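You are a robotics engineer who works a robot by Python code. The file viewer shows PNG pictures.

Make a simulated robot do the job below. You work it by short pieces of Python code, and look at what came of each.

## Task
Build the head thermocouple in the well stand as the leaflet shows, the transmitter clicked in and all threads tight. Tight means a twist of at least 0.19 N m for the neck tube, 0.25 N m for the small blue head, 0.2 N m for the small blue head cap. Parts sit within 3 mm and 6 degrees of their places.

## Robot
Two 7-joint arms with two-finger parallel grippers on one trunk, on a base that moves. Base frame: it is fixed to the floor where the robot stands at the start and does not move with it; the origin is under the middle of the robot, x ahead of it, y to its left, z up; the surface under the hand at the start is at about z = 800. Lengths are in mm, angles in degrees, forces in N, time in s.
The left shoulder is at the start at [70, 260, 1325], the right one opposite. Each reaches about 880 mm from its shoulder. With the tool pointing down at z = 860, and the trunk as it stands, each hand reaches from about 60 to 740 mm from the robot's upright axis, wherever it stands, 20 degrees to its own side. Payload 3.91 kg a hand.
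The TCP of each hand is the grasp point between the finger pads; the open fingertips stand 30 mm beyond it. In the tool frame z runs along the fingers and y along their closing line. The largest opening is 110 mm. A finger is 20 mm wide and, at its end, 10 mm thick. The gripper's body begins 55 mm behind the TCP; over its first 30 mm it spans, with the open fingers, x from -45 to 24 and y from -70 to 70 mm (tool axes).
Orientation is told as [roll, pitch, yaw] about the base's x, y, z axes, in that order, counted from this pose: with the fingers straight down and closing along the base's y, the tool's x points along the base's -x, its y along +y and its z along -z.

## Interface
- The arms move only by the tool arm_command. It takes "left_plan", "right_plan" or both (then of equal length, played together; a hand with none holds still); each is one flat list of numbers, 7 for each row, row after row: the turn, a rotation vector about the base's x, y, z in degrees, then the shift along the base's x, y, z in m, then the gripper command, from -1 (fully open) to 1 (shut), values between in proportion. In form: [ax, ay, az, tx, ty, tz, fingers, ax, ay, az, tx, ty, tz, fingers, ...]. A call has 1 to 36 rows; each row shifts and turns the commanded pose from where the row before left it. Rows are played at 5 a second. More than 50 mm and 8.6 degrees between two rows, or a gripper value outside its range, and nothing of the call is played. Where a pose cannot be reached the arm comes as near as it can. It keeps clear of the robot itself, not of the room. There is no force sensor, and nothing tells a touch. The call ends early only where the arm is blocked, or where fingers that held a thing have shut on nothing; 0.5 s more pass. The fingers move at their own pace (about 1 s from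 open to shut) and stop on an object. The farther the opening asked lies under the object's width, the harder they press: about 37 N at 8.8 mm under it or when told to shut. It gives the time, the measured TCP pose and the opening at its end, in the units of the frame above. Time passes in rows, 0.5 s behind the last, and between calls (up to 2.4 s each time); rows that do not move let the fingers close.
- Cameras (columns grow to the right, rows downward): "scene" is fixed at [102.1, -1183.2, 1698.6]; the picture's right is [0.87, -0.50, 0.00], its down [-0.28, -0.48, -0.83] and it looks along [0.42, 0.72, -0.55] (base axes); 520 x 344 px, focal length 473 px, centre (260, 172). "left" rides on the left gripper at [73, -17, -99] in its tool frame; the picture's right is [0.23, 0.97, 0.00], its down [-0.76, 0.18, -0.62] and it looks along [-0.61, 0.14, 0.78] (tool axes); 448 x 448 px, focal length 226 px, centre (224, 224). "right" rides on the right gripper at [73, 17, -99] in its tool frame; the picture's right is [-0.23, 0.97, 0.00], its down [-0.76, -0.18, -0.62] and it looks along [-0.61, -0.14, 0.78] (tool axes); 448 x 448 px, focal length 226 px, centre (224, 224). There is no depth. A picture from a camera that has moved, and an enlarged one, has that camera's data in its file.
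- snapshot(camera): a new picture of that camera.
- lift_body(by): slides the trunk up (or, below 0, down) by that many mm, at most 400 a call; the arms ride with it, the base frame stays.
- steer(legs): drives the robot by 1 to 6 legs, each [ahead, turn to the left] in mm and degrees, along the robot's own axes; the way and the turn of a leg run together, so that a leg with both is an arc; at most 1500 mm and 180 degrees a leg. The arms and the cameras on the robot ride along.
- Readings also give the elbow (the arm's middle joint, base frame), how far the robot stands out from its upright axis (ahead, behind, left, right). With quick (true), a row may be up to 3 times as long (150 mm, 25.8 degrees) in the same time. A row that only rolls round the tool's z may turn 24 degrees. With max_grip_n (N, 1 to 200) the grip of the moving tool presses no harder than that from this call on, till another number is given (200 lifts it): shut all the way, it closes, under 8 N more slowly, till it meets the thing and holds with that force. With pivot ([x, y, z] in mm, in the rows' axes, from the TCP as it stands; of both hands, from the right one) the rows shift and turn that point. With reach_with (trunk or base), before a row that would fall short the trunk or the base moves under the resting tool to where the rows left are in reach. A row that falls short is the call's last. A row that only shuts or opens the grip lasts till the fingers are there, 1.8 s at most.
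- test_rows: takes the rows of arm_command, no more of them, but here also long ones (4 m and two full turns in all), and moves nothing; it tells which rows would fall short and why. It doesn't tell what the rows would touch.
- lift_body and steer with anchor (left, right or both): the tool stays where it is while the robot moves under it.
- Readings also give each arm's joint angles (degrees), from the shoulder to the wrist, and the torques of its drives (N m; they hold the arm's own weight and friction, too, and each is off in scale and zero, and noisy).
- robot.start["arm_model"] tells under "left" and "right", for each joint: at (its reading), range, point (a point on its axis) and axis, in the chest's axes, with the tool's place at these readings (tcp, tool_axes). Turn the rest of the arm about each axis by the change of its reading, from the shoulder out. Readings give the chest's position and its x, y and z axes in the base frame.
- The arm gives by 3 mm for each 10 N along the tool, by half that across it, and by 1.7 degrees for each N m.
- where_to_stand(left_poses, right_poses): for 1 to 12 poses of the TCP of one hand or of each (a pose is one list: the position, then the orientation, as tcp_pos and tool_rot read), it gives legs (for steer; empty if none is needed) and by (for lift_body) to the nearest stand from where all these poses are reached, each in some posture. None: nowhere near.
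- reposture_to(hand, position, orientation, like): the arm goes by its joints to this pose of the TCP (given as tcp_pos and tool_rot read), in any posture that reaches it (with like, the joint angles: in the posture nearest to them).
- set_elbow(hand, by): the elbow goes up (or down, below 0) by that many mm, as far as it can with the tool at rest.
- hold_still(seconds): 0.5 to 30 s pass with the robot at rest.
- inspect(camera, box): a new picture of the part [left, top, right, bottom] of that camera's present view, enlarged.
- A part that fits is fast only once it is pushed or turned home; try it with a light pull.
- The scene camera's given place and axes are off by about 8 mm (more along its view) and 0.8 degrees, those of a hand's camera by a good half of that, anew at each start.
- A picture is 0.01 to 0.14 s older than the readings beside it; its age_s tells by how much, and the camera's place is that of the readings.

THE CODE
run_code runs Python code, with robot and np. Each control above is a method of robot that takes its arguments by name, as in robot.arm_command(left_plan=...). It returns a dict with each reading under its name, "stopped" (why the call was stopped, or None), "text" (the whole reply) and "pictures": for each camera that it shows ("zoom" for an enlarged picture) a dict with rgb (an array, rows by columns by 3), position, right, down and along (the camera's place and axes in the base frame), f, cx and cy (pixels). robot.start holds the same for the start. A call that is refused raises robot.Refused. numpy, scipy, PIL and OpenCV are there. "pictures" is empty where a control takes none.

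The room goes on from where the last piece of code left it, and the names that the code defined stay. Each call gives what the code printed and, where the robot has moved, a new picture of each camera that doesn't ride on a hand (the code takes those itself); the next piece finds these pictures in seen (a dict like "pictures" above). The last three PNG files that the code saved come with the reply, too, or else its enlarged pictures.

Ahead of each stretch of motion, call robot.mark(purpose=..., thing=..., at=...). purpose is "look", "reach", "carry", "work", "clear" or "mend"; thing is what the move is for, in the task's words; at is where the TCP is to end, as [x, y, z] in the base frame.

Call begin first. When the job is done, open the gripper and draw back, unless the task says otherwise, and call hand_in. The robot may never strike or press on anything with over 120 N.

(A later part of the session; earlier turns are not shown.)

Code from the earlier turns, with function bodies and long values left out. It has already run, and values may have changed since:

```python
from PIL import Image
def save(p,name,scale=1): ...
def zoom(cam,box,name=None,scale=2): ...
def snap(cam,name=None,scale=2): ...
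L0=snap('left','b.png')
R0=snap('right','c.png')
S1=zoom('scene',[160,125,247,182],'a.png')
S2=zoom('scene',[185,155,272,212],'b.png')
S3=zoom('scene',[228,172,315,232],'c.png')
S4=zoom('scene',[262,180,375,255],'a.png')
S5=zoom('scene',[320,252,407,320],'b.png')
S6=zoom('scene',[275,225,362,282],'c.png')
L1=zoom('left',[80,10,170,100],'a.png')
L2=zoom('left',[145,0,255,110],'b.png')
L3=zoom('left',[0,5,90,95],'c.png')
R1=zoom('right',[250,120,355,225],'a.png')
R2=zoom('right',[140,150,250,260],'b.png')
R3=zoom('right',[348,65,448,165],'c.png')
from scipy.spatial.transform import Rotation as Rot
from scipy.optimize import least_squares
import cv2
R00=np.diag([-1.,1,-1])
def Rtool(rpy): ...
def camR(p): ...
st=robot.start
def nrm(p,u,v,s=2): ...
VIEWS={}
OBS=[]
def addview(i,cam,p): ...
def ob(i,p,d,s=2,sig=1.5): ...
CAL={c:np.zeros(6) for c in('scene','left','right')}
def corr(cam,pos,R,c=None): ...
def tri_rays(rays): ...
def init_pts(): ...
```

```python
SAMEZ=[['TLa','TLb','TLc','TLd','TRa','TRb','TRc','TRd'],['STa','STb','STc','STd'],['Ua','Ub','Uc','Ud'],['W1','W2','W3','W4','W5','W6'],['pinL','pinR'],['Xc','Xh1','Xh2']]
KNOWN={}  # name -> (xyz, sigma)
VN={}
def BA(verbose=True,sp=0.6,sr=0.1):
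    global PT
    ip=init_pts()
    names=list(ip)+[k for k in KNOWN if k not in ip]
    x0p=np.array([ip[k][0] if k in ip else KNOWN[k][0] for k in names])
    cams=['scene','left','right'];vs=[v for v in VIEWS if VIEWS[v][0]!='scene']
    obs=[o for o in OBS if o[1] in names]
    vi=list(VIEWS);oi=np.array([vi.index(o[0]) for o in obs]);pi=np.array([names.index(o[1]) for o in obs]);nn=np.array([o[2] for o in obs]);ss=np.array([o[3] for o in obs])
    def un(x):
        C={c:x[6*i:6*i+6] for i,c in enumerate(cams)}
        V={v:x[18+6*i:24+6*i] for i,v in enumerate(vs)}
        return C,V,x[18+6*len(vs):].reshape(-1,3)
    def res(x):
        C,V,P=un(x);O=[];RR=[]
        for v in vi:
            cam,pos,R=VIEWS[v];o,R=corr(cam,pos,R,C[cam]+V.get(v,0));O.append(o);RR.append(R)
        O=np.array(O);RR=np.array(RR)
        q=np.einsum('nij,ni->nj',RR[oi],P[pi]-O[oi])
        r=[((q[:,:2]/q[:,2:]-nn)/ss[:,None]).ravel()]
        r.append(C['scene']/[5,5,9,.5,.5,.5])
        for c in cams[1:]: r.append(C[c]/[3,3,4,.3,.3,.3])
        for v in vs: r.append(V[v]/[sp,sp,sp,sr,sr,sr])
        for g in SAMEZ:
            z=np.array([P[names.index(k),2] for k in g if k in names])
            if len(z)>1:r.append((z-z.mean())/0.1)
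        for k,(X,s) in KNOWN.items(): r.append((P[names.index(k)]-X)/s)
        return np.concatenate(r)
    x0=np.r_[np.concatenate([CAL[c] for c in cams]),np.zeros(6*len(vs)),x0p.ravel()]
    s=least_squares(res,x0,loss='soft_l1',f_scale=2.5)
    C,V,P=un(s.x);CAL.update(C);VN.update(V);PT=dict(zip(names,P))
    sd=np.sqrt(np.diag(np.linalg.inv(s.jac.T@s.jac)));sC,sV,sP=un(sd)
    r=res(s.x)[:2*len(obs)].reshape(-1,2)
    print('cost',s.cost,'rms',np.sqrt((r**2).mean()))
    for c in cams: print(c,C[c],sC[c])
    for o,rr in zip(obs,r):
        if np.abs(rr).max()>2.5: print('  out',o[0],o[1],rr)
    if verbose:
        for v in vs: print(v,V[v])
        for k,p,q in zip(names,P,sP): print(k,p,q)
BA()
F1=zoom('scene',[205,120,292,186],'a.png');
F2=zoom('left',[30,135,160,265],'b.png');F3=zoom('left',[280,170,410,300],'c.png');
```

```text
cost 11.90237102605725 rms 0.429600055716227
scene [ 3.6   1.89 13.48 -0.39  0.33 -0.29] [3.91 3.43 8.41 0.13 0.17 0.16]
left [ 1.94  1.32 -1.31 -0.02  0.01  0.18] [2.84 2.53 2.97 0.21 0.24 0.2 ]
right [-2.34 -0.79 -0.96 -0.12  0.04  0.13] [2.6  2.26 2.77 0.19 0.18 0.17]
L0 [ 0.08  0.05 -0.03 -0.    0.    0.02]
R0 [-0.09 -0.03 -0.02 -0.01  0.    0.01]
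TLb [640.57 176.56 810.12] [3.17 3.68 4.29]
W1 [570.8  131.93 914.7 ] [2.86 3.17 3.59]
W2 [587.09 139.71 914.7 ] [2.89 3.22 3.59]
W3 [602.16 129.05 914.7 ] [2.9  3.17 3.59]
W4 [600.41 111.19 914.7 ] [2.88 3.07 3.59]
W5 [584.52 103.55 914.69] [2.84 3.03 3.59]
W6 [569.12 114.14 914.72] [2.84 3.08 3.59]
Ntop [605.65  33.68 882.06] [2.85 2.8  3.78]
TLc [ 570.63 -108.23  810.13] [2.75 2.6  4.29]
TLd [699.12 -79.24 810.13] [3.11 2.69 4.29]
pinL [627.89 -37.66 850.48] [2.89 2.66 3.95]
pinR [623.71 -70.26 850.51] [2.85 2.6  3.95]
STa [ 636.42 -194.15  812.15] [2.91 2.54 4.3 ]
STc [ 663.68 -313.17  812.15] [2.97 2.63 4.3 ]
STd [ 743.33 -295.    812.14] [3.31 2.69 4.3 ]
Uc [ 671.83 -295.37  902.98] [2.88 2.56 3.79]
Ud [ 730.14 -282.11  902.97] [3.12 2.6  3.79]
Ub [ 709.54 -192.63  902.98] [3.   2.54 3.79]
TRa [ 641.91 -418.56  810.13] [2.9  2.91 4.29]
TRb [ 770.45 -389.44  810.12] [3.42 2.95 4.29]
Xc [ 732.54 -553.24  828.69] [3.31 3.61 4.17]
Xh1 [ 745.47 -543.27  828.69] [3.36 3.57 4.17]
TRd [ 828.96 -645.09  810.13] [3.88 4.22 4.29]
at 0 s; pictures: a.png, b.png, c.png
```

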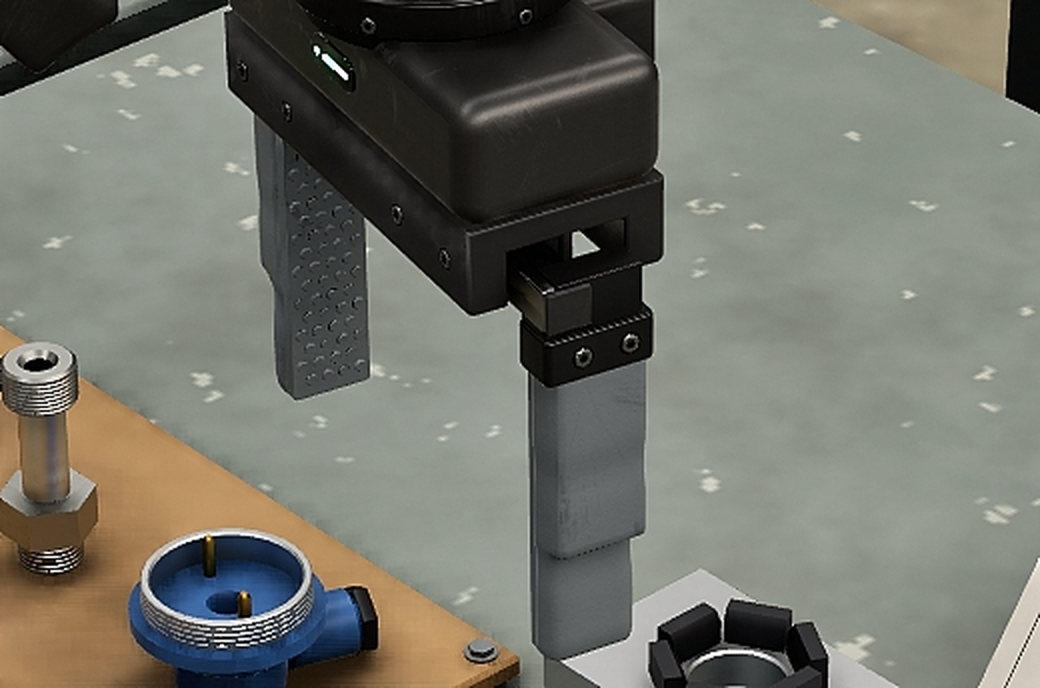

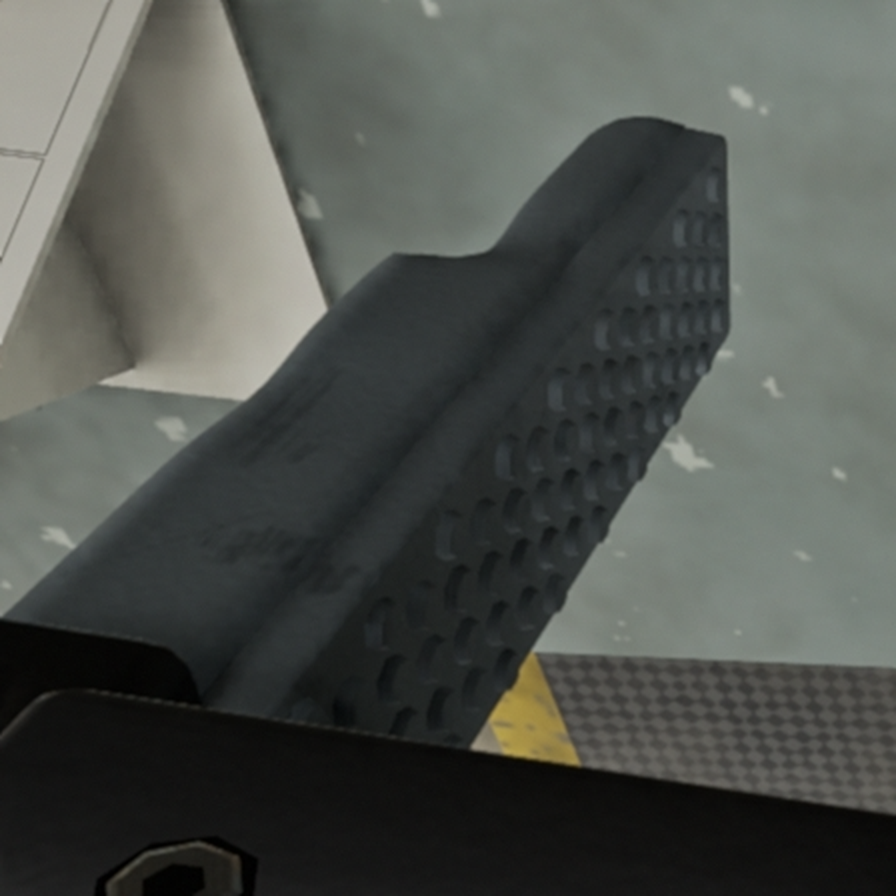

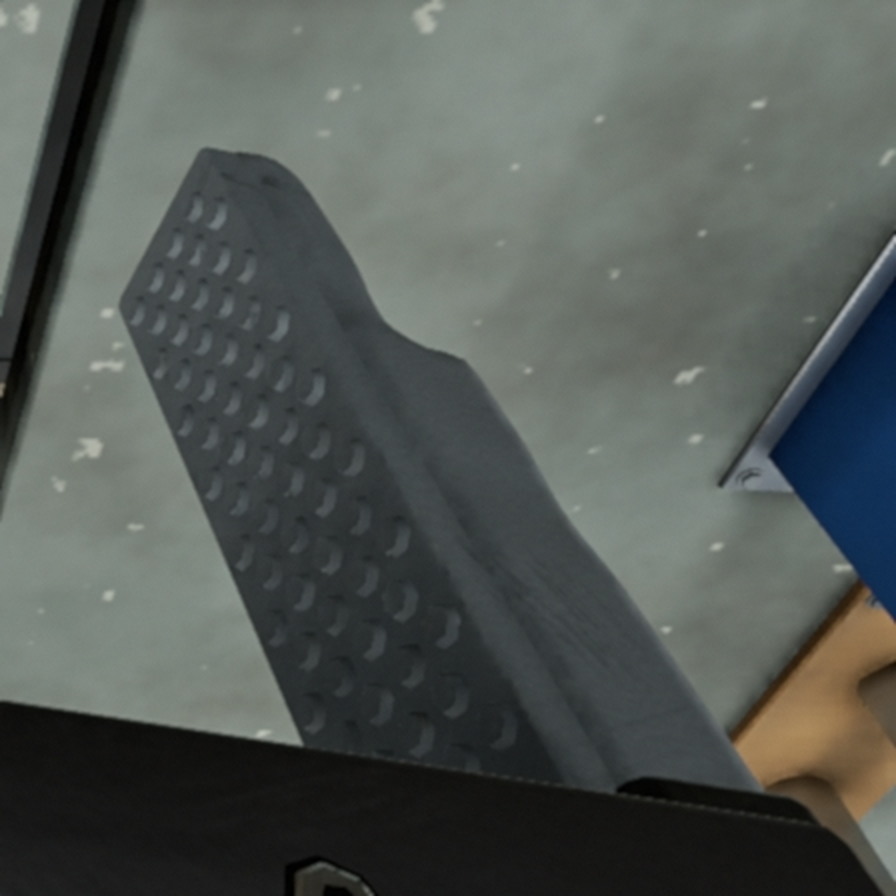

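```python
F4=zoom('right',[38,170,168,300],'a.png');F5=zoom('right',[290,135,420,265],'b.png');F6=zoom('scene',[145,0,232,57],'c.png');
```

```text
at 0 s; pictures: a.png, b.png, c.png
```

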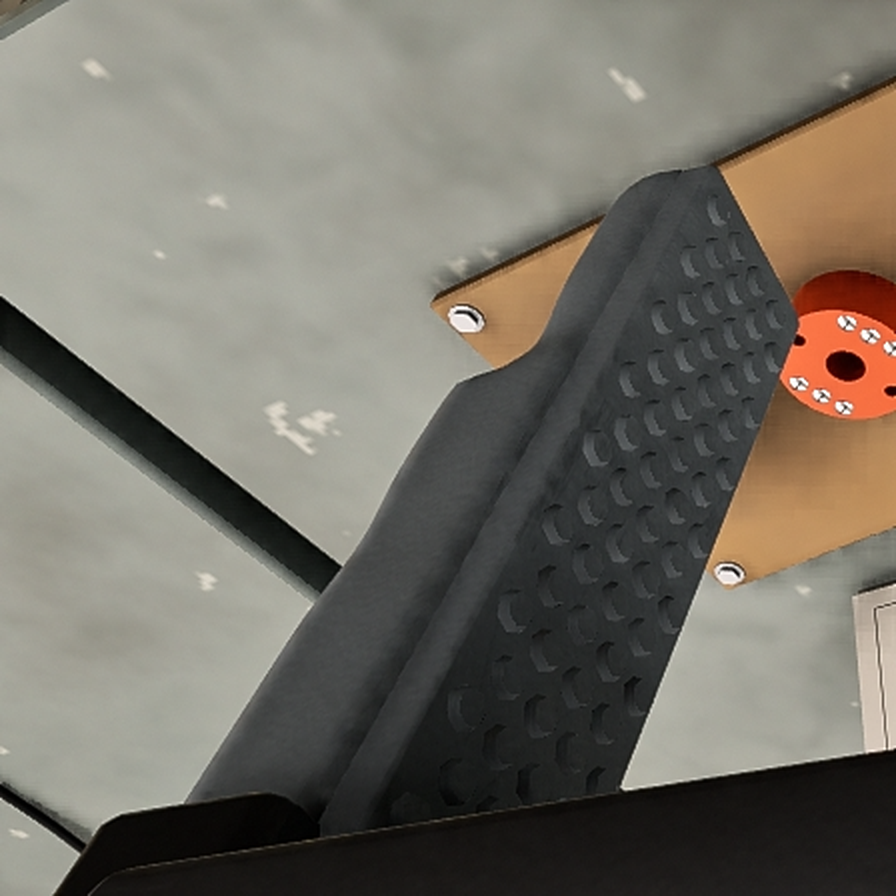

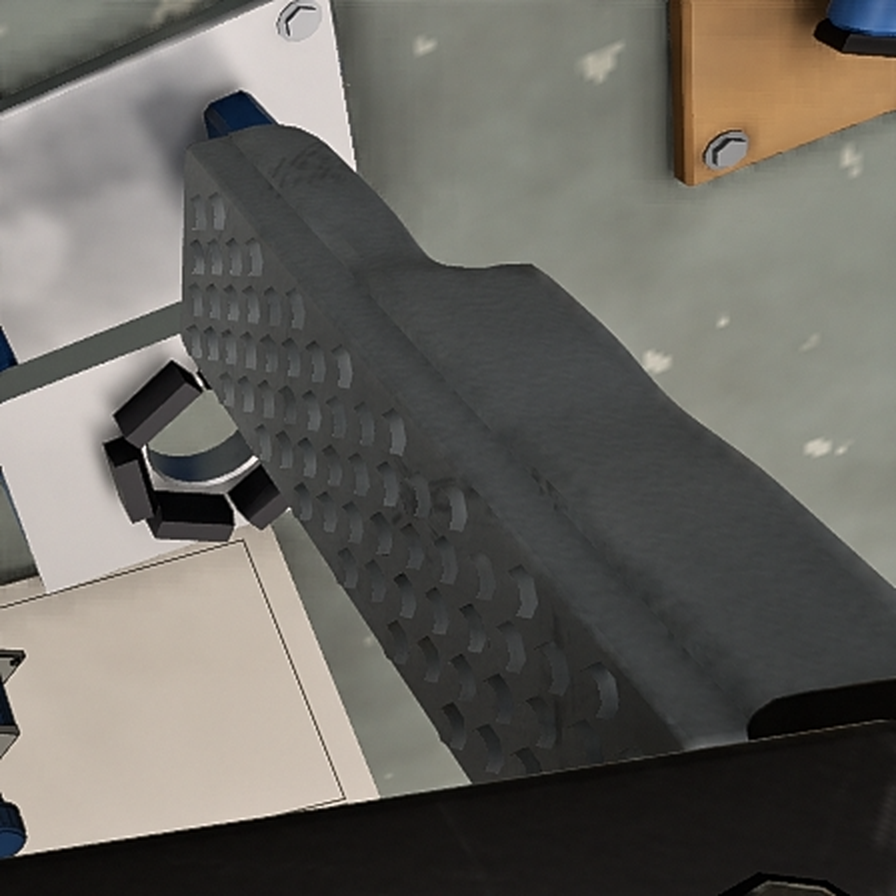

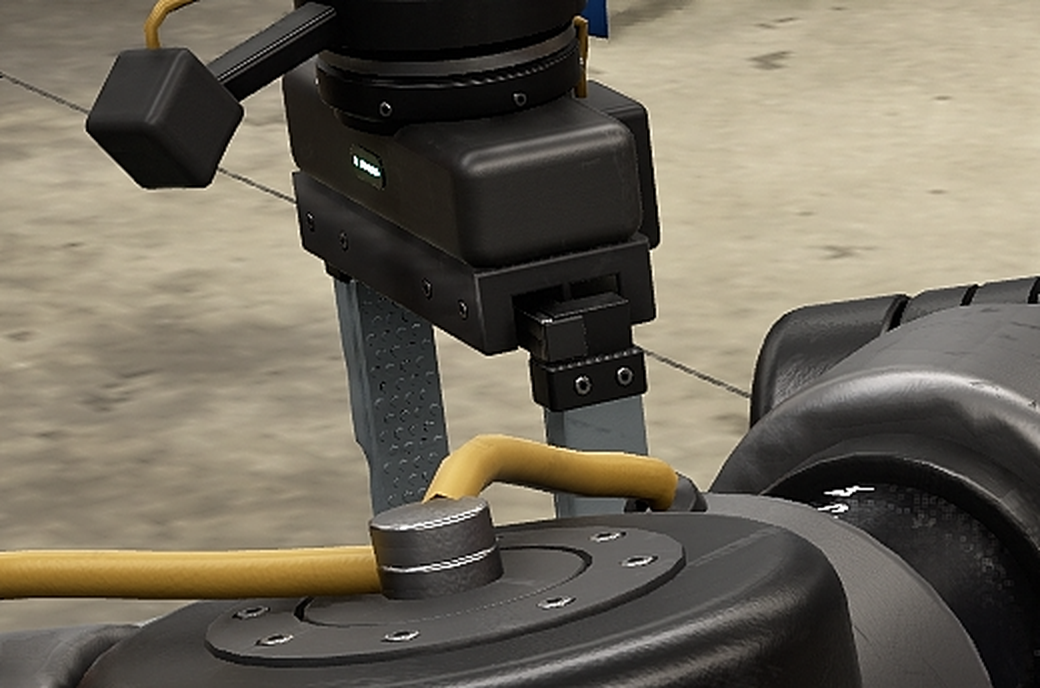

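```python
def multi(cam,cs,name,half=20,size=300):
    ps=[];ims=[]
    for c in cs:
        p=zoom(cam,[c[0]-half,c[1]-half,c[0]+half,c[1]+half]);ps.append(p);ims.append(np.asarray(p['rgb']))
    n=len(ims);cols=2
    while len(ims)%cols: ims.append(ims[0]*0)
    Image.fromarray(np.vstack([np.hstack(ims[i:i+cols]) for i in range(0,len(ims),cols)]).astype('uint8')).save(name)
    return ps
GL=multi('left',[(55,264),(145,276),(329,302),(394,310)],'a.png',30)
GR=multi('right',[(61,318),(127,309),(315,282),(407,270)],'b.png',30)
print([(p['f'],p['cx'],p['cy']) for p in GL+GR])
```

```text
[(1684.5, 1485.9, -74.7), (1684.5, 813.9, -164.3), (1684.5, -560.0, -358.4), (1684.5, -1045.3, -418.1), (1684.5, 1441.1, -477.9), (1684.5, 948.3, -410.7), (1684.5, -455.5, -209.1), (1684.5, -1142.4, -119.5)]
at 0 s; pictures: a.png, b.png
```

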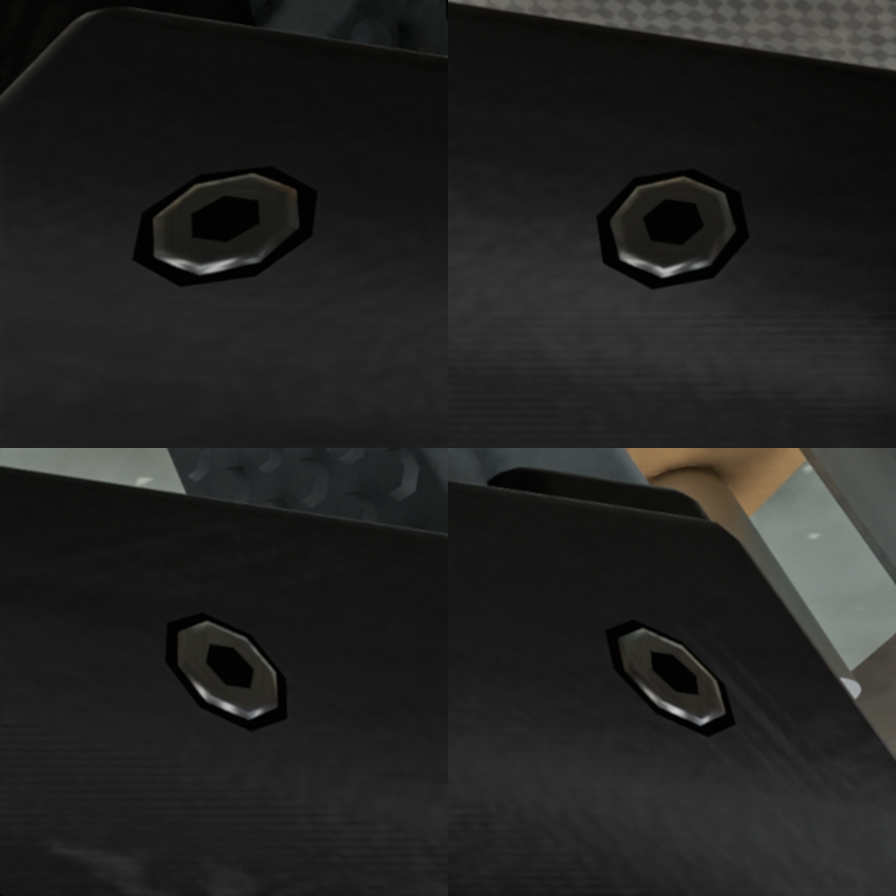

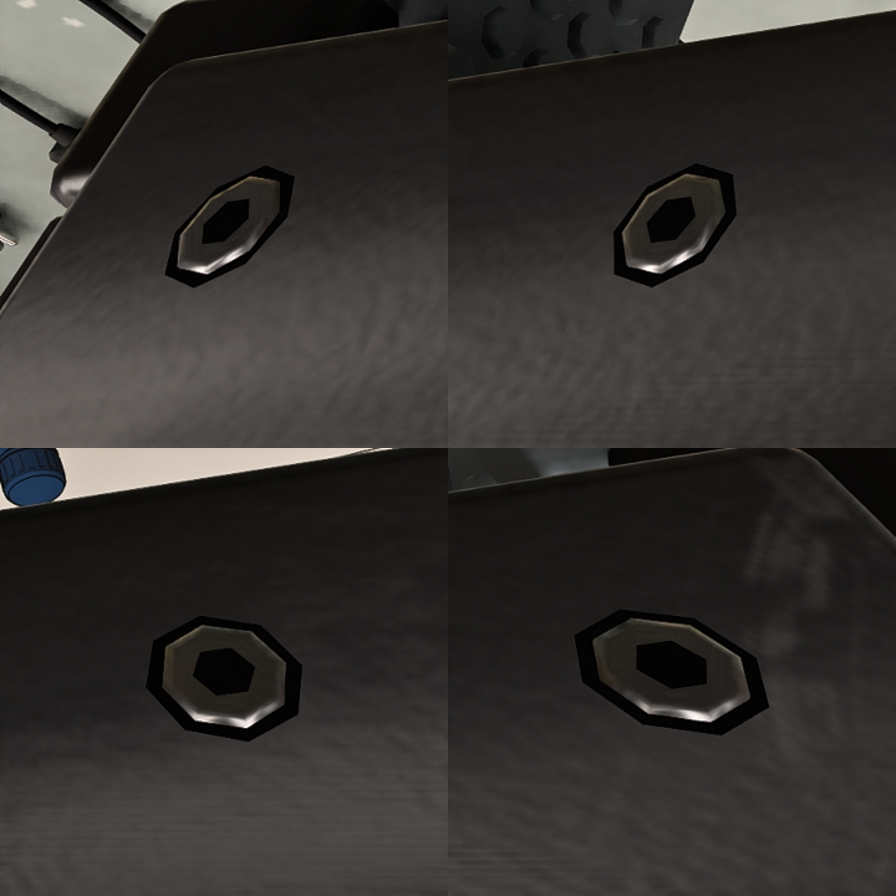

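```python
def ortho(M):
    u,s,vt=np.linalg.svd(M); return u@vt
def rv(v): return Rot.from_rotvec(np.radians(v)).as_matrix()
def rlog(M): return np.degrees(Rot.from_matrix(M).as_rotvec())
NOM={'left':(np.array([72.7,-17.1,-98.8]),ortho(np.array([[0.2275,0.9738,0],[-0.7618,0.1778,-0.6229],[-0.6065,0.1418,0.7823]]).T)),
     'right':(np.array([72.7,17.1,-98.8]),ortho(np.array([[-0.2275,0.9738,0],[-0.7618,-0.1778,-0.6229],[-0.6065,-0.1418,0.7823]]).T)),
     'scene':(np.array(S1['position'],float),camR(S1))}
POSES={}
def addpose(i,h,rd,pic=None):
    m=[(np.array(rd[h+'_tcp_pos'],float),Rtool(rd[h+'_tool_rot']))]
    if pic is not None:
        R=camR(pic)@NOM[h][1].T; m.append((np.array(pic['position'])-R@NOM[h][0],R))
    POSES[i]=(h,m)
addpose('L0','left',st,L0);addpose('R0','right',st,R0)
# gripper features: names 'g:<feat>@<pose>'
for i,G,cs in (('L0',GL,[(226,218),(673-448,221),(230,666-448),(674-448,672-448)]),('R0',GR,[(225,220),(671-448,219),(224,671-448),(671-448,665-448)])):
    for j in range(4): ob(i,G[j],{'g:s%d@%s'%(j,i):cs[j]},s=1,sig=1.5)
ob('L0',F2,{'g:mp@L0':(726,135),'g:mm@L0':(731,330)},sig=4);ob('L0',F3,{'g:pp@L0':(203,147),'g:pm@L0':(118,305)},sig=4)
ob('R0',F4,{'g:mp@R0':(716,163),'g:mm@R0':(800,324)},sig=4);ob('R0',F5,{'g:pp@R0':(187,145),'g:pm@R0':(181,341)},sig=4)
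ob('R0',F4,{'TRc':(464,321)});ob('S',S5,{'TRc':(566,592)})
ob('S',F1,{'g:s3@R0':(243,70),'g:s2@R0':(287,111),'g:s1@R0':(397,214),'g:s0@R0':(445,258)})
ob('S',F1,{'g:pp@R0':(297,402),'g:pm@R0':(371,380)},sig=3)
ob('S',F6,{'g:s3@L0':(311,222),'g:s2@L0':(344,241),'g:s1@L0':(427,289),'g:s0@L0':(462,309)})
GP=np.array([20,-61,50,28,9.7,29.7,55.]);GP0=GP.copy();GPS=np.array([5,6,6,6,.4,.4,.3])
def gpt(f,g):
    if f[0]=='s': return np.array([g[0],[-g[2],-g[3],g[3],g[2]][int(f[1])],g[1]])
    return np.array([g[4]*(1 if f[1]=='p' else -1),g[6]*(1 if f[0]=='p' else -1),g[5]])
PN={}
def pose_of(i,d=None):
    h,m=POSES[i];d=PN.get(i,np.zeros(6)) if d is None else d
    return m[0][0]+d[:3],rv(d[3:])@m[0][1]
def mount(c,d=None):
    d=CAL[c] if d is None else d
    p,R=NOM[c];return p+R@d[:3],R@rv(d[3:])
def cam_of(i,C=None,PP=None):
    C=C or CAL
    if i=='S':return mount('scene',C['scene'])
    h=POSES[i][0];p,R=PP[i] if PP else pose_of(i);a,B=mount(h,C[h]);return p+R@a,R@B
def init_pts():
    P={};CC={i:cam_of(i) for i in ['S']+list(POSES)}
    for k in dict.fromkeys(o[1] for o in OBS):
        if k[:2]=='g:':continue
        oo=[o for o in OBS if o[1]==k]
        if len({o[0] for o in oo})>1:P[k]=tri_rays([(CC[o[0]][0],CC[o[0]][1]@np.r_[o[2],1]) for o in oo])
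    return P
def BA(verbose=True,sp=0.6,sr=0.12):
    global PT,GP
    ip=init_pts();names=list(ip);cams=['scene','left','right'];vs=list(POSES);vi=['S']+vs
    obs=[o for o in OBS if o[1] in names or o[1][:2]=='g:']
    gn=list(dict.fromkeys(o[1] for o in obs if o[1][:2]=='g:'));alln=names+gn
    oi=np.array([vi.index(o[0]) for o in obs]);pi=np.array([alln.index(o[1]) for o in obs]);nn=np.array([o[2] for o in obs]);ss=np.array([o[3] for o in obs])
    def un(x):
        return {c:x[6*i:6*i+6] for i,c in enumerate(cams)},{v:x[25+6*i:31+6*i] for i,v in enumerate(vs)},x[18:25],x[25+6*len(vs):].reshape(-1,3)
    def res(x):
        C,V,g,P=un(x);PP={v:pose_of(v,V[v]) for v in vs}
        cc=[cam_of(v,C,PP) for v in vi];O=np.array([c[0] for c in cc]);RR=np.array([c[1] for c in cc])
        Q=[]
        for k in gn:
            f,v=k[2:].split('@');Q.append(PP[v][0]+PP[v][1]@gpt(f,g))
        PA=np.vstack([P,Q])
        q=np.einsum('nij,ni->nj',RR[oi],PA[pi]-O[oi])
        r=[((q[:,:2]/q[:,2:]-nn)/ss[:,None]).ravel(),C['scene']/[5,5,9,.5,.5,.5],(g-GP0)/GPS]
        for c in cams[1:]: r.append(C[c]/[3,3,4,.3,.3,.3])
        for v in vs:
            for p,R in POSES[v][1]: r.append((PP[v][0]-p)/sp);r.append(rlog(PP[v][1]@R.T)/sr)
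        for gr in SAMEZ:
            z=np.array([P[names.index(k),2] for k in gr if k in names])
            if len(z)>1:r.append((z-z.mean())/0.1)
        return np.concatenate(r)
    x0=np.r_[np.concatenate([CAL[c] for c in cams]),GP,np.concatenate([PN.get(v,np.zeros(6)) for v in vs]),np.array([ip[k][0] for k in names]).ravel()]
    s=least_squares(res,x0,loss='soft_l1',f_scale=2.5,max_nfev=30)
    C,V,GP,P=un(s.x);CAL.update(C);PN.update(V);PT=dict(zip(names,P))
    sC,sV,sg,sP=un(np.sqrt(np.diag(np.linalg.inv(s.jac.T@s.jac))))
    r=res(s.x)[:2*len(obs)].reshape(-1,2)
    print('cost',s.cost,'rms',np.sqrt((r**2).mean()),'G',GP)
    for c in cams: print(c,C[c],sC[c])
    for o,rr in zip(obs,r):
        if np.abs(rr).max()>2.5: print('  out',o[0],o[1],rr)
    for v in vs: print(v,V[v])
    for k,p,q in zip(names,P,sP):
        if verbose is True or (verbose and any(k.startswith(a) for a in verbose)): print(k,p,q)
BA()
```

```text
cost 23.943488591391 rms 0.4057994759918559 G [ 23.08 -64.05  45.74  25.12   9.64  29.69  55.47]
scene [ 5.25  2.96 16.63 -0.33  0.35 -0.32] [1.86 1.62 2.74 0.08 0.09 0.09]
left [ 0.61  1.86  0.42 -0.18 -0.16  0.23] [0.18 0.42 0.74 0.13 0.08 0.04]
right [-3.2   0.34  1.26 -0.21  0.17  0.17] [0.16 0.42 0.74 0.13 0.07 0.05]
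L0 [ 0.57 -0.71 -0.83 -0.05 -0.02 -0.04]
R0 [ 0.25  0.05  0.39 -0.08 -0.01 -0.1 ]
TLb [643.16 175.7  810.59] [0.95 0.9  1.31]
W1 [573.2  131.26 914.79] [0.76 0.67 1.07]
W2 [589.48 139.02 914.79] [0.77 0.69 1.07]
W3 [604.53 128.36 914.79] [0.77 0.68 1.07]
W4 [602.76 110.52 914.79] [0.76 0.65 1.07]
W5 [586.88 102.91 914.78] [0.75 0.64 1.07]
W6 [571.51 113.51 914.81] [0.75 0.65 1.07]
Ntop [607.99  33.07 882.24] [0.77 0.6  1.18]
TLc [ 572.97 -109.    810.6 ] [0.78 0.67 1.31]
TLd [701.39 -79.83 810.61] [0.9  0.64 1.3 ]
pinL [630.22 -38.25 850.74] [0.81 0.6  1.17]
pinR [626.01 -70.85 850.76] [0.79 0.6  1.17]
STa [ 638.69 -194.68  812.6 ] [0.85 0.61 1.3 ]
STc [ 665.88 -313.53  812.61] [0.9  0.63 1.3 ]
STd [ 745.46 -295.28  812.61] [1.05 0.68 1.31]
Uc [ 673.72 -296.03  903.46] [0.77 0.55 1.17]
Ud [ 731.97 -282.71  903.46] [0.88 0.59 1.17]
Ub [ 711.46 -193.24  903.46] [0.8  0.66 1.17]
TRa [ 644.13 -418.67  810.6 ] [0.85 0.72 1.3 ]
TRb [ 772.5  -389.51  810.59] [1.06 0.76 1.31]
Xc [ 734.65 -552.93  828.96] [0.98 0.99 1.3 ]
Xh1 [ 747.55 -542.99  828.96] [1.01 0.98 1.3 ]
TRd [ 830.88 -644.51  810.59] [1.24 1.24 1.31]
TRc [ 702.23 -674.22  810.59] [1.01 1.24 1.3 ]
at 0 s; pictures: none, as the robot has not moved
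```

```python
def ray(i,p,u,v,s=2):
    o,R=cam_of(i);return o,R@np.r_[nrm(p,u,v,s),1]
def onz(i,p,u,v,z,s=2):
    o,d=ray(i,p,u,v,s);return o+d*(z-o[2])/d[2]
def zat(i,p,u,v,xy,s=2):
    o,d=ray(i,p,u,v,s);t=(np.array(xy[:2])-o[:2])@d[:2]/(d[:2]@d[:2]);return o+d*t
def proj(i,p,X,s=2):
    o,R=cam_of(i);q=(np.atleast_2d(X)-o)@R
    return np.c_[q[:,0]/q[:,2]*p['f']+p['cx'],q[:,1]/q[:,2]*p['f']+p['cy']]*s
def circ(c,z,r,n=48,a0=0):
    a=np.radians(a0)+np.linspace(0,2*np.pi,n+1);return np.c_[c[0]+r*np.cos(a),c[1]+r*np.sin(a),np.full(n+1,z)]
def overlay(i,p,curves,name,s=2):
    im=np.array(Image.fromarray(np.asarray(p['rgb']).astype('uint8')).resize((p['rgb'].shape[1]*s,p['rgb'].shape[0]*s),Image.LANCZOS))
    cols=[(0,255,0),(255,0,255),(255,255,0),(0,255,255),(255,0,0)]
    for j,c in enumerate(curves):
        q=proj(i,p,c,s)-0.5;cv2.polylines(im,[np.round(q*16).astype(np.int32)],False,cols[j%5],1,cv2.LINE_AA,4)
    Image.fromarray(im).save(name)
Wc=np.mean([PT['W%d'%k] for k in range(1,7)],0);print('well',Wc,[ (round(np.degrees(np.arctan2(*(PT['W%d'%k]-Wc)[1::-1]))%60,1),round(np.linalg.norm(PT['W%d'%k]-Wc),1)) for k in range(1,7)])
print('well hex bottom',zat('S',S1,326,227,PT['W5']),zat('S',S1,258,222,PT['W6']))
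ob('S',S1,dict(N5=(559,533),N6=(497,536),N1=(458,512),N4=(573,503)))
ob('L0',L2,dict(N6=(123,299),N1=(203,303)))
ip=init_pts();print(ip['N6'],ip['N1'])
zN=ip['N6'][0][2]
Nc=PT['Ntop']
for q in [onz('S',S1,*uv,zN) for uv in[(559,533),(497,536),(458,512),(573,503)]]+[onz('L0',L2,*uv,zN) for uv in[(123,299),(203,303),(248,391),(219,471)]]:
    d=q-Nc;print(q,np.degrees(np.arctan2(d[1],d[0]))%60,np.hypot(d[0],d[1]))
print('neck hex bottom',zat('S',S1,498,574,ip['N6'][0]))
Uc=(PT['Uc']+PT['Ub'])/2;Hc=(PT['pinL']+PT['pinR'])/2
overlay('S',S1,[circ(Wc,806,15),circ(Wc,852,15),circ(Wc,878,12),circ(Wc,914.8,11),circ(Nc,882.2,11.5),circ(Nc,870,11.5),circ(Nc,806,9.5)],'a.png')
overlay('S',S2,[circ(Hc,806,16),circ(Hc,846,25),circ(Hc,836,28.5),circ(Hc,836,6),circ(Hc,832,28.5)],'b.png')
overlay('S',S3,[circ(Uc,903.5,13.5),circ(Uc,903.5,22/np.cos(np.pi/6),6,12.9),circ(Uc,912.5,22/np.cos(np.pi/6),6,12.9)],'c.png')
print(Uc,Hc)
```

```text
well [588.06 120.93 914.79] [(np.float64(25.2), np.float64(18.1)), (np.float64(25.5), np.float64(18.1)), (np.float64(24.3), np.float64(18.1)), (np.float64(24.7), np.float64(18.0)), (np.float64(26.2), np.float64(18.1)), (np.float64(24.2), np.float64(18.1))]
well hex bottom [586.55 103.03 892.76] [570.94 113.71 893.39]
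(array([596.96,  22.25, 833.72]), [np.float64(0.5136150453067831), np.float64(0.5136150453064119)]) (array([592.99,  38.09, 833.87]), [np.float64(0.03831406065656395), np.float64(0.038314060656384055)])
[612.76  15.26 833.72] 44.99459865433721 18.43765555393981
[597.49  22.21 833.72] 45.95198836620693 15.111253858540092
[593.12  38.3  833.72] 40.64883968757965 15.769968374090062
[622.37  26.91 833.72] 36.78136767625564 15.64322768899677
[596.47  22.42 833.72] 42.75057161785375 15.699268129712463
[592.97  38.07 833.72] 41.60927684403754 15.837636911004521
[604.61  48.49 833.72] 42.38742801167463 15.783186828570802
[619.49  44.14 833.72] 43.92173166840445 15.960020566453627
neck hex bottom [596.98  22.25 821.4 ]
[ 692.59 -244.63  903.46] [628.11 -54.55 850.75]
at 0 s; pictures: a.png, b.png, c.png
```

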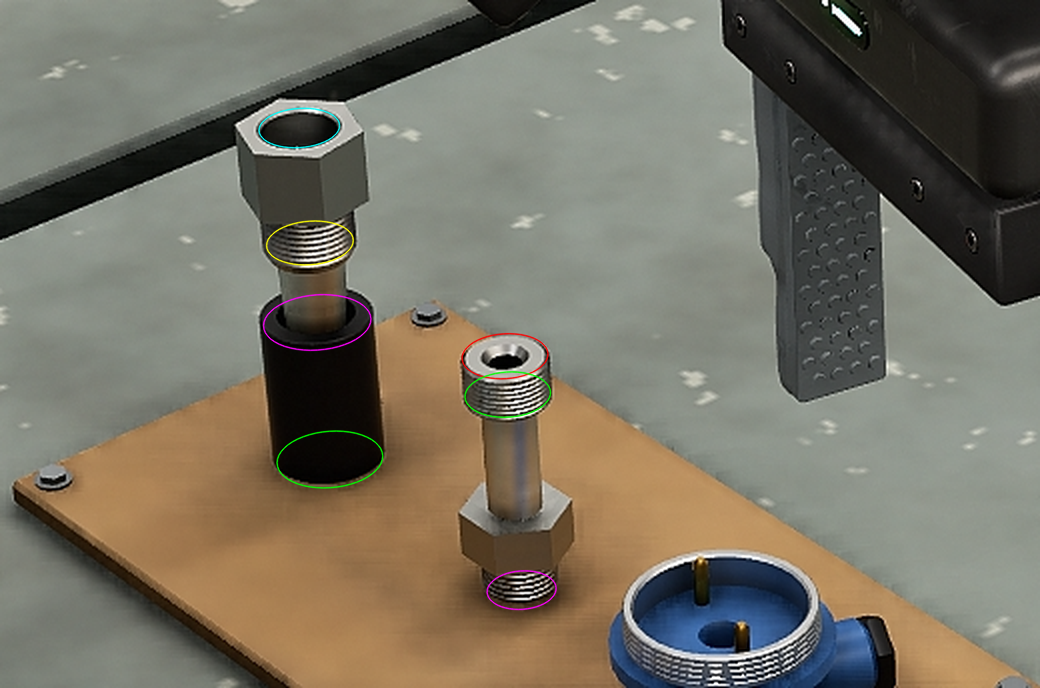

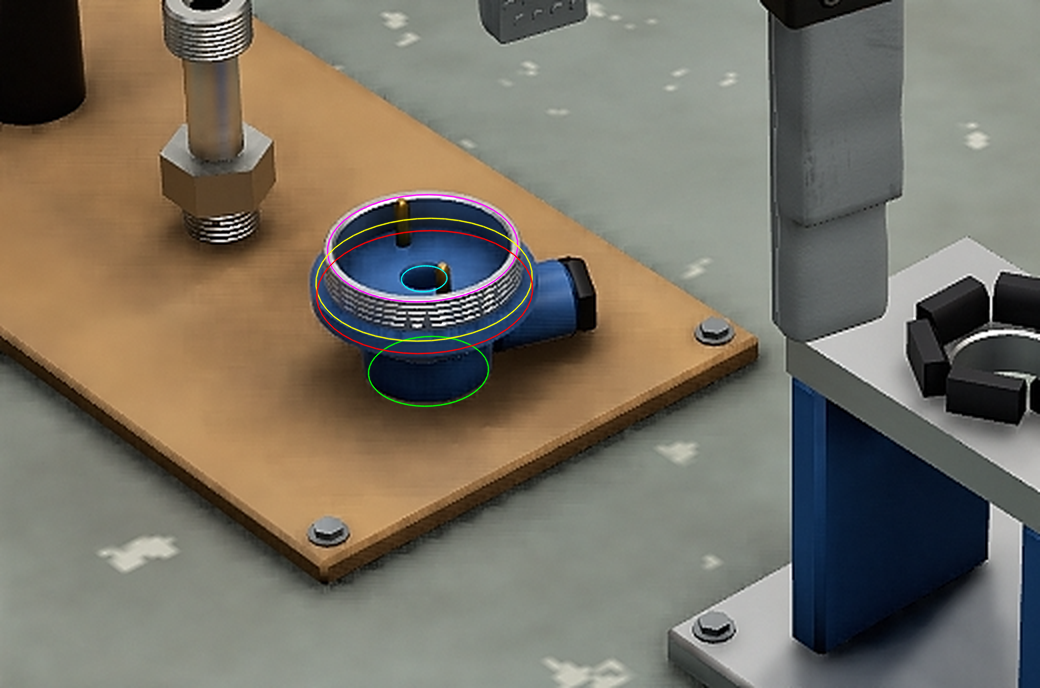

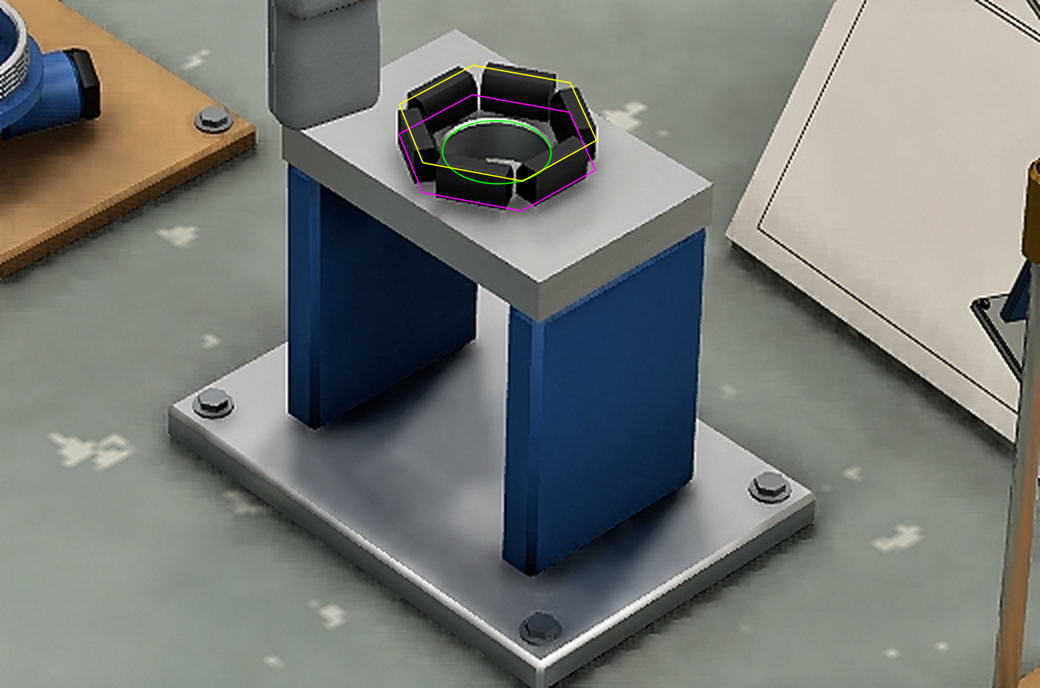

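```python
S0=st['pictures']['scene']
print('table edge',[onz('S',S0,u,v,800,1) for u,v in[(108,167),(200,240),(330,343)]])
print('table edge R',[onz('R0',R0,u,v,800) for u,v in[(25,380),(660,2)]])
print('leg foot',onz('S',S0,160,323,0,1),'base top?',[onz('S',S0,u,v,300,1) for u,v in[(75,307),(135,335),(25,322)]])
a=onz('S',S5,863,187,800);b=onz('S',S3,727,240,800);print('leaf bottom',a,b)
e=(a-b)/np.linalg.norm(a-b)
for (u,v),q in(((331,104),b),((454,166),a)):
    o,d=ray('S',S0,u,v,1);t=(q-o)@e/(d@e);print('leaf top',o+t*d)
ob('S',S6,dict(Ih=(460,131)));ob('R0',R2,dict(Ih=(578,500)))
ip=init_pts();Ih=ip['Ih'][0];print('holder',ip['Ih'])
R4=zoom('right',[170,200,245,275],'c.png')
print('insert top',zat('S',S4,516,61,Ih))
Xc=PT['Xc'];h1=onz('S',S6,876,452,Xc[2]);h2=onz('S',S6,839,557,Xc[2]);print(h1,h2,(h1+h2)/2,np.linalg.norm(h1-h2),np.degrees(np.arctan2(*(h1-h2)[1::-1])))
Cc=onz('S',S5,574,390,807.3);print(Cc)
overlay('S',S5,[circ(Xc,Xc[2],22),circ(Xc,807.3,22),circ(Cc,807.3,30),circ(Cc,839,30)],'a.png')
overlay('L0',L2,[circ(Wc,852,15.7),circ(Wc,807.3,15.7),circ(Wc,914.8,11),circ(Wc,900,5),circ(Nc,833.7,15.8,6,42.5),circ(Nc,882.2,11.5)],'b.png')
```

```text
table edge [array([346.91, 240.13, 800.  ]), array([ 467.56, -249.65,  800.  ]), array([ 577.59, -695.04,  800.  ])]
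table edge R [array([ 602.45, -831.15,  800.  ]), array([ 460.02, -207.51,  800.  ])]
leg foot [419.63 185.51   0.  ] base top? [array([119.67, 166.45, 300.  ]), array([272.32, -61.53, 300.  ]), array([-48.8 , 185.71, 300.  ])]
leaf bottom [ 860.78 -606.96  800.  ] [ 802.8  -188.59  800.  ]
leaf top [ 951.34 -168.   1064.7 ]
leaf top [1003.47 -587.19 1064.23]
holder (array([ 715.36, -434.29,  849.38]), [np.float64(0.032217515458517594), np.float64(0.03221751545856929)])
insert top [ 715.26 -434.21 1009.22]
[ 747.51 -543.03  828.96] [ 721.44 -563.14  828.96] [ 734.48 -553.08  828.96] 32.918182139173794 37.65180941595059
[ 746.47 -626.74  807.3 ]
at 0 s; pictures: c.png, a.png, b.png
```

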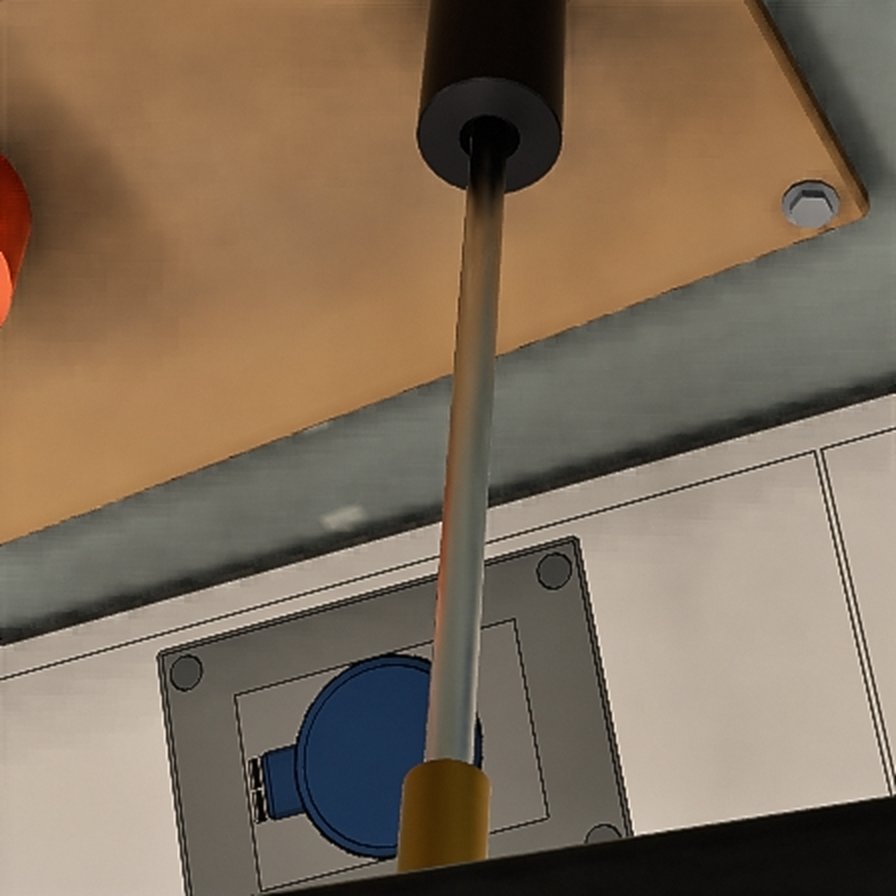

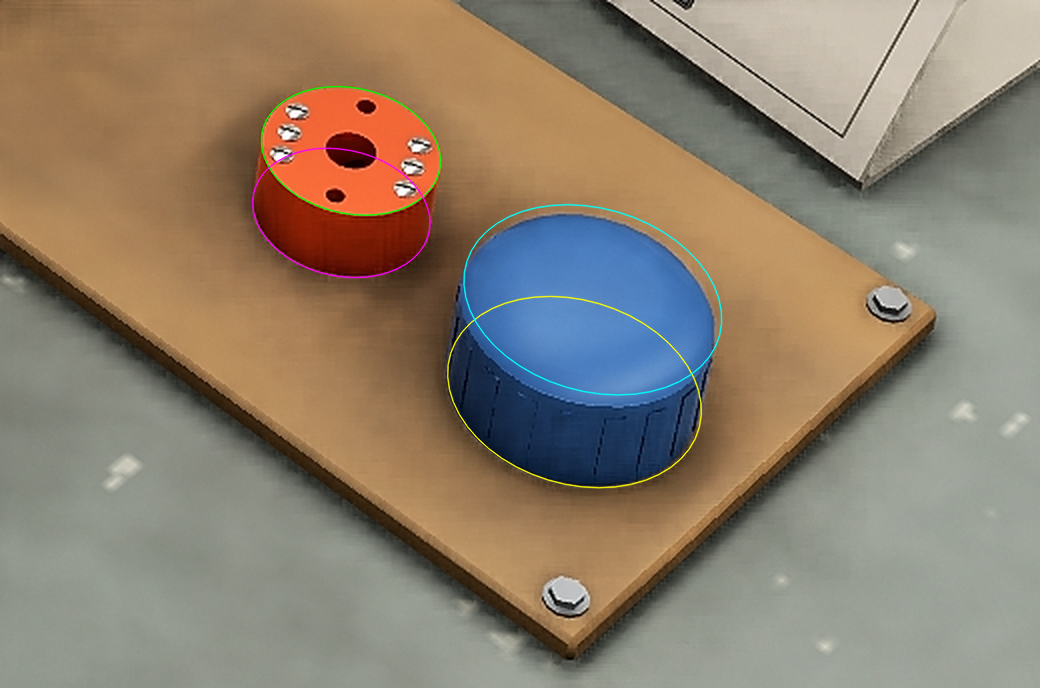

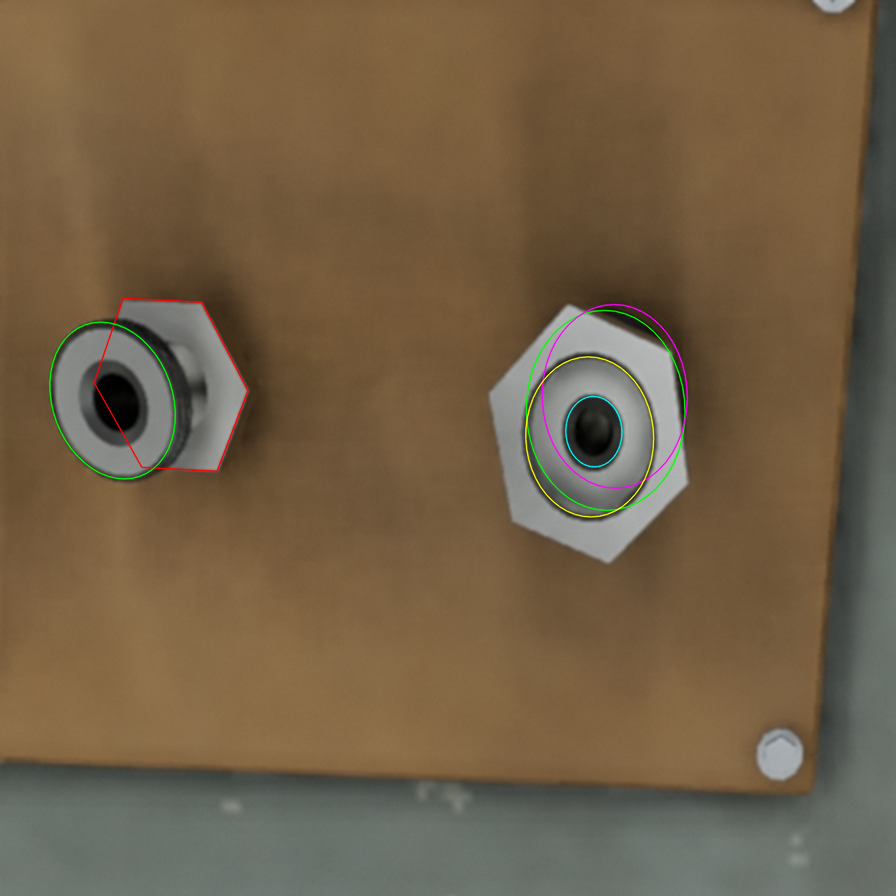

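```python
AM=st['arm_model']
def fk(h,q,full=False):
    m=AM[h];R=np.eye(3);t=np.zeros(3);pts=[]
    for j in range(7):
        p=np.array(m['point'][j]);pts.append(R@p+t);Rj=rv(np.array(m['axis'][j])*(q[j]-m['at'][j]))
        t=t+R@(p-Rj@p);R=R@Rj
    out=(R@np.array(m['tcp'])+t,R@np.array(m['tool_axes']).T)
    return out+(np.array(pts),) if full else out
CH=np.array(st['chest axes']).T;CP=np.array(st['chest position'])
for h in('left','right'):
    p,R=fk(h,st[h+'_joint angles']);print(CP+CH@p,st[h+'_tcp_pos'],CP+CH.T@p)
LP=[[588,121,935,0,0,25],[588,121,1070,0,0,25],[608,33,880,0,0,0],[628,-55,860,0,0,0],[693,-245,945,0,0,13],[693,-245,1060,0,0,13]]
RP=[[715,-434,1020,0,0,0],[693,-245,1240,0,0,0],[693,-245,1040,0,0,0],[735,-553,845,0,0,0],[746,-627,845,0,0,0]]
print(robot.where_to_stand(left_poses=LP,right_poses=RP)['text'])
print(robot.where_to_stand(right_poses=RP+LP)['text'])
```

```text
[ 603.9   152.12 1221.54] [632.3, 151.5, 1213.1] [ 608.42  151.87 1248.96]
[ 513.43 -364.71 1118.17] [539.3, -365.7, 1110.6] [ 522.78 -364.94 1141.48]
legs: [[0.0, -56.3], [270.4, 0.0], [0.0, 56.3]]
by: -100.0
legs: [[0.0, -26.6], [167.7, 0.0], [0.0, 41.6]]
by: -200.0
at 0 s; pictures: scene
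```

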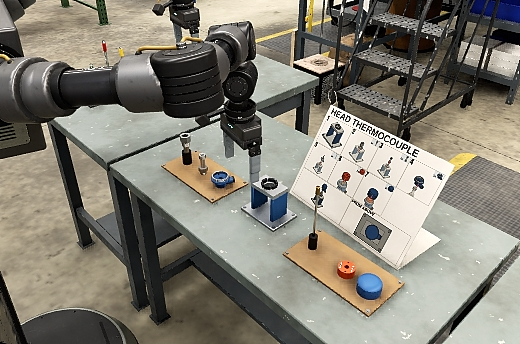

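```python
cur=[]
for h in('left','right'):
    p,R,pts=fk(h,st[h+'_joint angles'],True);cur.append(CP+np.vstack([pts,p])@CH.T);cur.append(np.array([st[h+'_tcp_pos'],np.array(st[h+'_tcp_pos'])+Rtool(st[h+'_tool_rot'])@[0,0,-190]]))
overlay('S',S0,cur,'a.png')
def rodr(a,t):
    K=np.array([[0,-a[2],a[1]],[a[2],0,-a[0]],[-a[1],a[0],0]]);return np.eye(3)+np.sin(t)*K+(1-np.cos(t))*K@K
AMn={h:{k:np.array(v,float) for k,v in AM[h].items()} for h in AM}
for h in AMn: AMn[h]['axis']/=np.linalg.norm(AMn[h]['axis'],axis=1)[:,None]
def fkJ(h,q):
    m=AMn[h];R=np.eye(3);t=np.zeros(3);ps=[];ax=[]
    for j in range(7):
        p=m['point'][j];ps.append(R@p+t);ax.append(R@m['axis'][j]);Rj=rodr(m['axis'][j],np.radians(q[j]-m['at'][j]));t=t+R@(p-Rj@p);R=R@Rj
    P=R@m['tcp']+t;ax=np.array(ax);ps=np.array(ps)
    return P,ortho(R@m['tool_axes'].T),np.vstack([np.cross(ax,P-ps).T*np.pi/180,ax.T]),ps
def ikdown(h,p,zdir,q0):
    m=AMn[h];q=np.array(q0,float);lo,hi=m['range'].T
    for it in range(120):
        P,R,J,ps=fkJ(h,q);e=np.r_[p-P,4*np.degrees(np.cross(R[:,2],zdir))[:2]];J=np.vstack([J[:3],4*J[3:5]])[:,:6]
        Ji=J.T@np.linalg.inv(J@J.T+0.05*np.eye(5));g=(np.exp(-(q-lo)/15)-np.exp(-(hi-q)/15))[:6]*(15 if it<100 else 0)
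        d=Ji@e+(np.eye(6)-Ji@J)@g;d*=min(1,10/np.abs(d).max());q[:6]+=d;q=np.clip(q,lo,hi)
    return q,np.linalg.norm(e),np.minimum(q-lo,hi-q)[:6].min(),ps[3]
def evalstand(x,y,hd,dz,LP=LP,RP=RP):
    Rz=rv([0,0,hd]);C=Rz@CH;c=np.array([x,y,dz])+Rz@CP
    print('stand',x,y,hd,dz)
    for h,PP in(('left',LP),('right',RP)):
        for p in PP:
            q,e,mg,el=ikdown(h,C.T@(np.array(p[:3])-c),C.T@[0,0,-1],st[h+'_joint angles']);print(' ',h,p[:3],np.round(q[:6]),round(e,1),round(mg),np.round(c+C@el))
evalstand(190,-250,0,0);evalstand(200,-300,10,0)
```

```text
stand 190 -250 0 0
  left [588, 121, 935] [  89.   56. -118.  119.  -64.  -14.] 0.0 20 [ 495.  309. 1306.]
  left [588, 121, 1070] [ 117.   56. -126.  130.  -71.    3.] 0.0 13 [ 474.  312. 1412.]
  left [608, 33, 880] [  81.   40. -117.  111.  -61.  -18.] 0.0 23 [ 562.  232. 1261.]
  left [628, -55, 860] [  79.   25. -118.  103.  -60.  -17.] 0.0 24 [ 606.  147. 1244.]
  left [693, -245, 945] [  91.   -4. -119.   82.  -62.    5.] 0.0 19 [ 636.  -43. 1319.]
  left [693, -245, 1060] [ 108.   -3. -119.   91.  -60.   17.] 0.0 20 [ 623.  -38. 1426.]
  right [715, -434, 1020] [ 103.   21. -122.  100.  -62.    8.] 0.0 22 [ 617. -622. 1392.]
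  right [693, -245, 1240] [ 131.   -4. -119.   89.  -58.   41.] 0.0 19 [ 554. -454. 1559.]
  right [693, -245, 1040] [ 105.   -5. -119.   89.  -60.   15.] 0.0 18 [ 626. -452. 1407.]
  right [735, -553, 845] [  77.   32. -113.   77.  -58.   -4.] 0.0 26 [ 586. -684. 1237.]
  right [746, -627, 845] [  76.   37. -112.   70.  -58.   -0.] 0.0 26 [ 568. -714. 1237.]
stand 200 -300 10 0
  left [588, 121, 935] [  90.   48. -119.  109.  -63.   -9.] 0.0 21 [ 449.  274. 1311.]
  left [588, 121, 1070] [ 114.   48. -125.  119.  -68.    6.] 0.0 16 [ 429.  274. 1419.]
  left [608, 33, 880] [  82.   34. -117.  103.  -60.  -13.] 0.0 24 [ 511.  210. 1265.]
  left [628, -55, 860] [  80.   20. -118.   97.  -60.  -13.] 0.0 24 [ 557.  133. 1246.]
  left [693, -245, 945] [  91.   -9. -118.   78.  -63.    6.] 0.0 14 [ 603.  -53. 1315.]
  left [693, -245, 1060] [ 108.   -8. -118.   88.  -60.   19.] 0.0 15 [ 590.  -49. 1423.]
  right [715, -434, 1020] [ 104.   28. -122.  111.  -62.    3.] 0.0 22 [ 675. -640. 1393.]
  right [693, -245, 1240] [ 132.    1. -118.   96.  -59.   39.] 0.0 24 [ 600. -474. 1565.]
  right [693, -245, 1040] [ 106.    1. -119.   96.  -60.   13.] 0.0 24 [ 674. -458. 1413.]
  right [735, -553, 845] [  75.   42. -112.   91.  -58.  -11.] 0.0 26 [ 637. -724. 1238.]
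  right [746, -627, 845] [  74.   50. -110.   87.  -57.   -8.] 0.0 27 [ 610. -767. 1241.]
at 0 s; pictures: a.png
```

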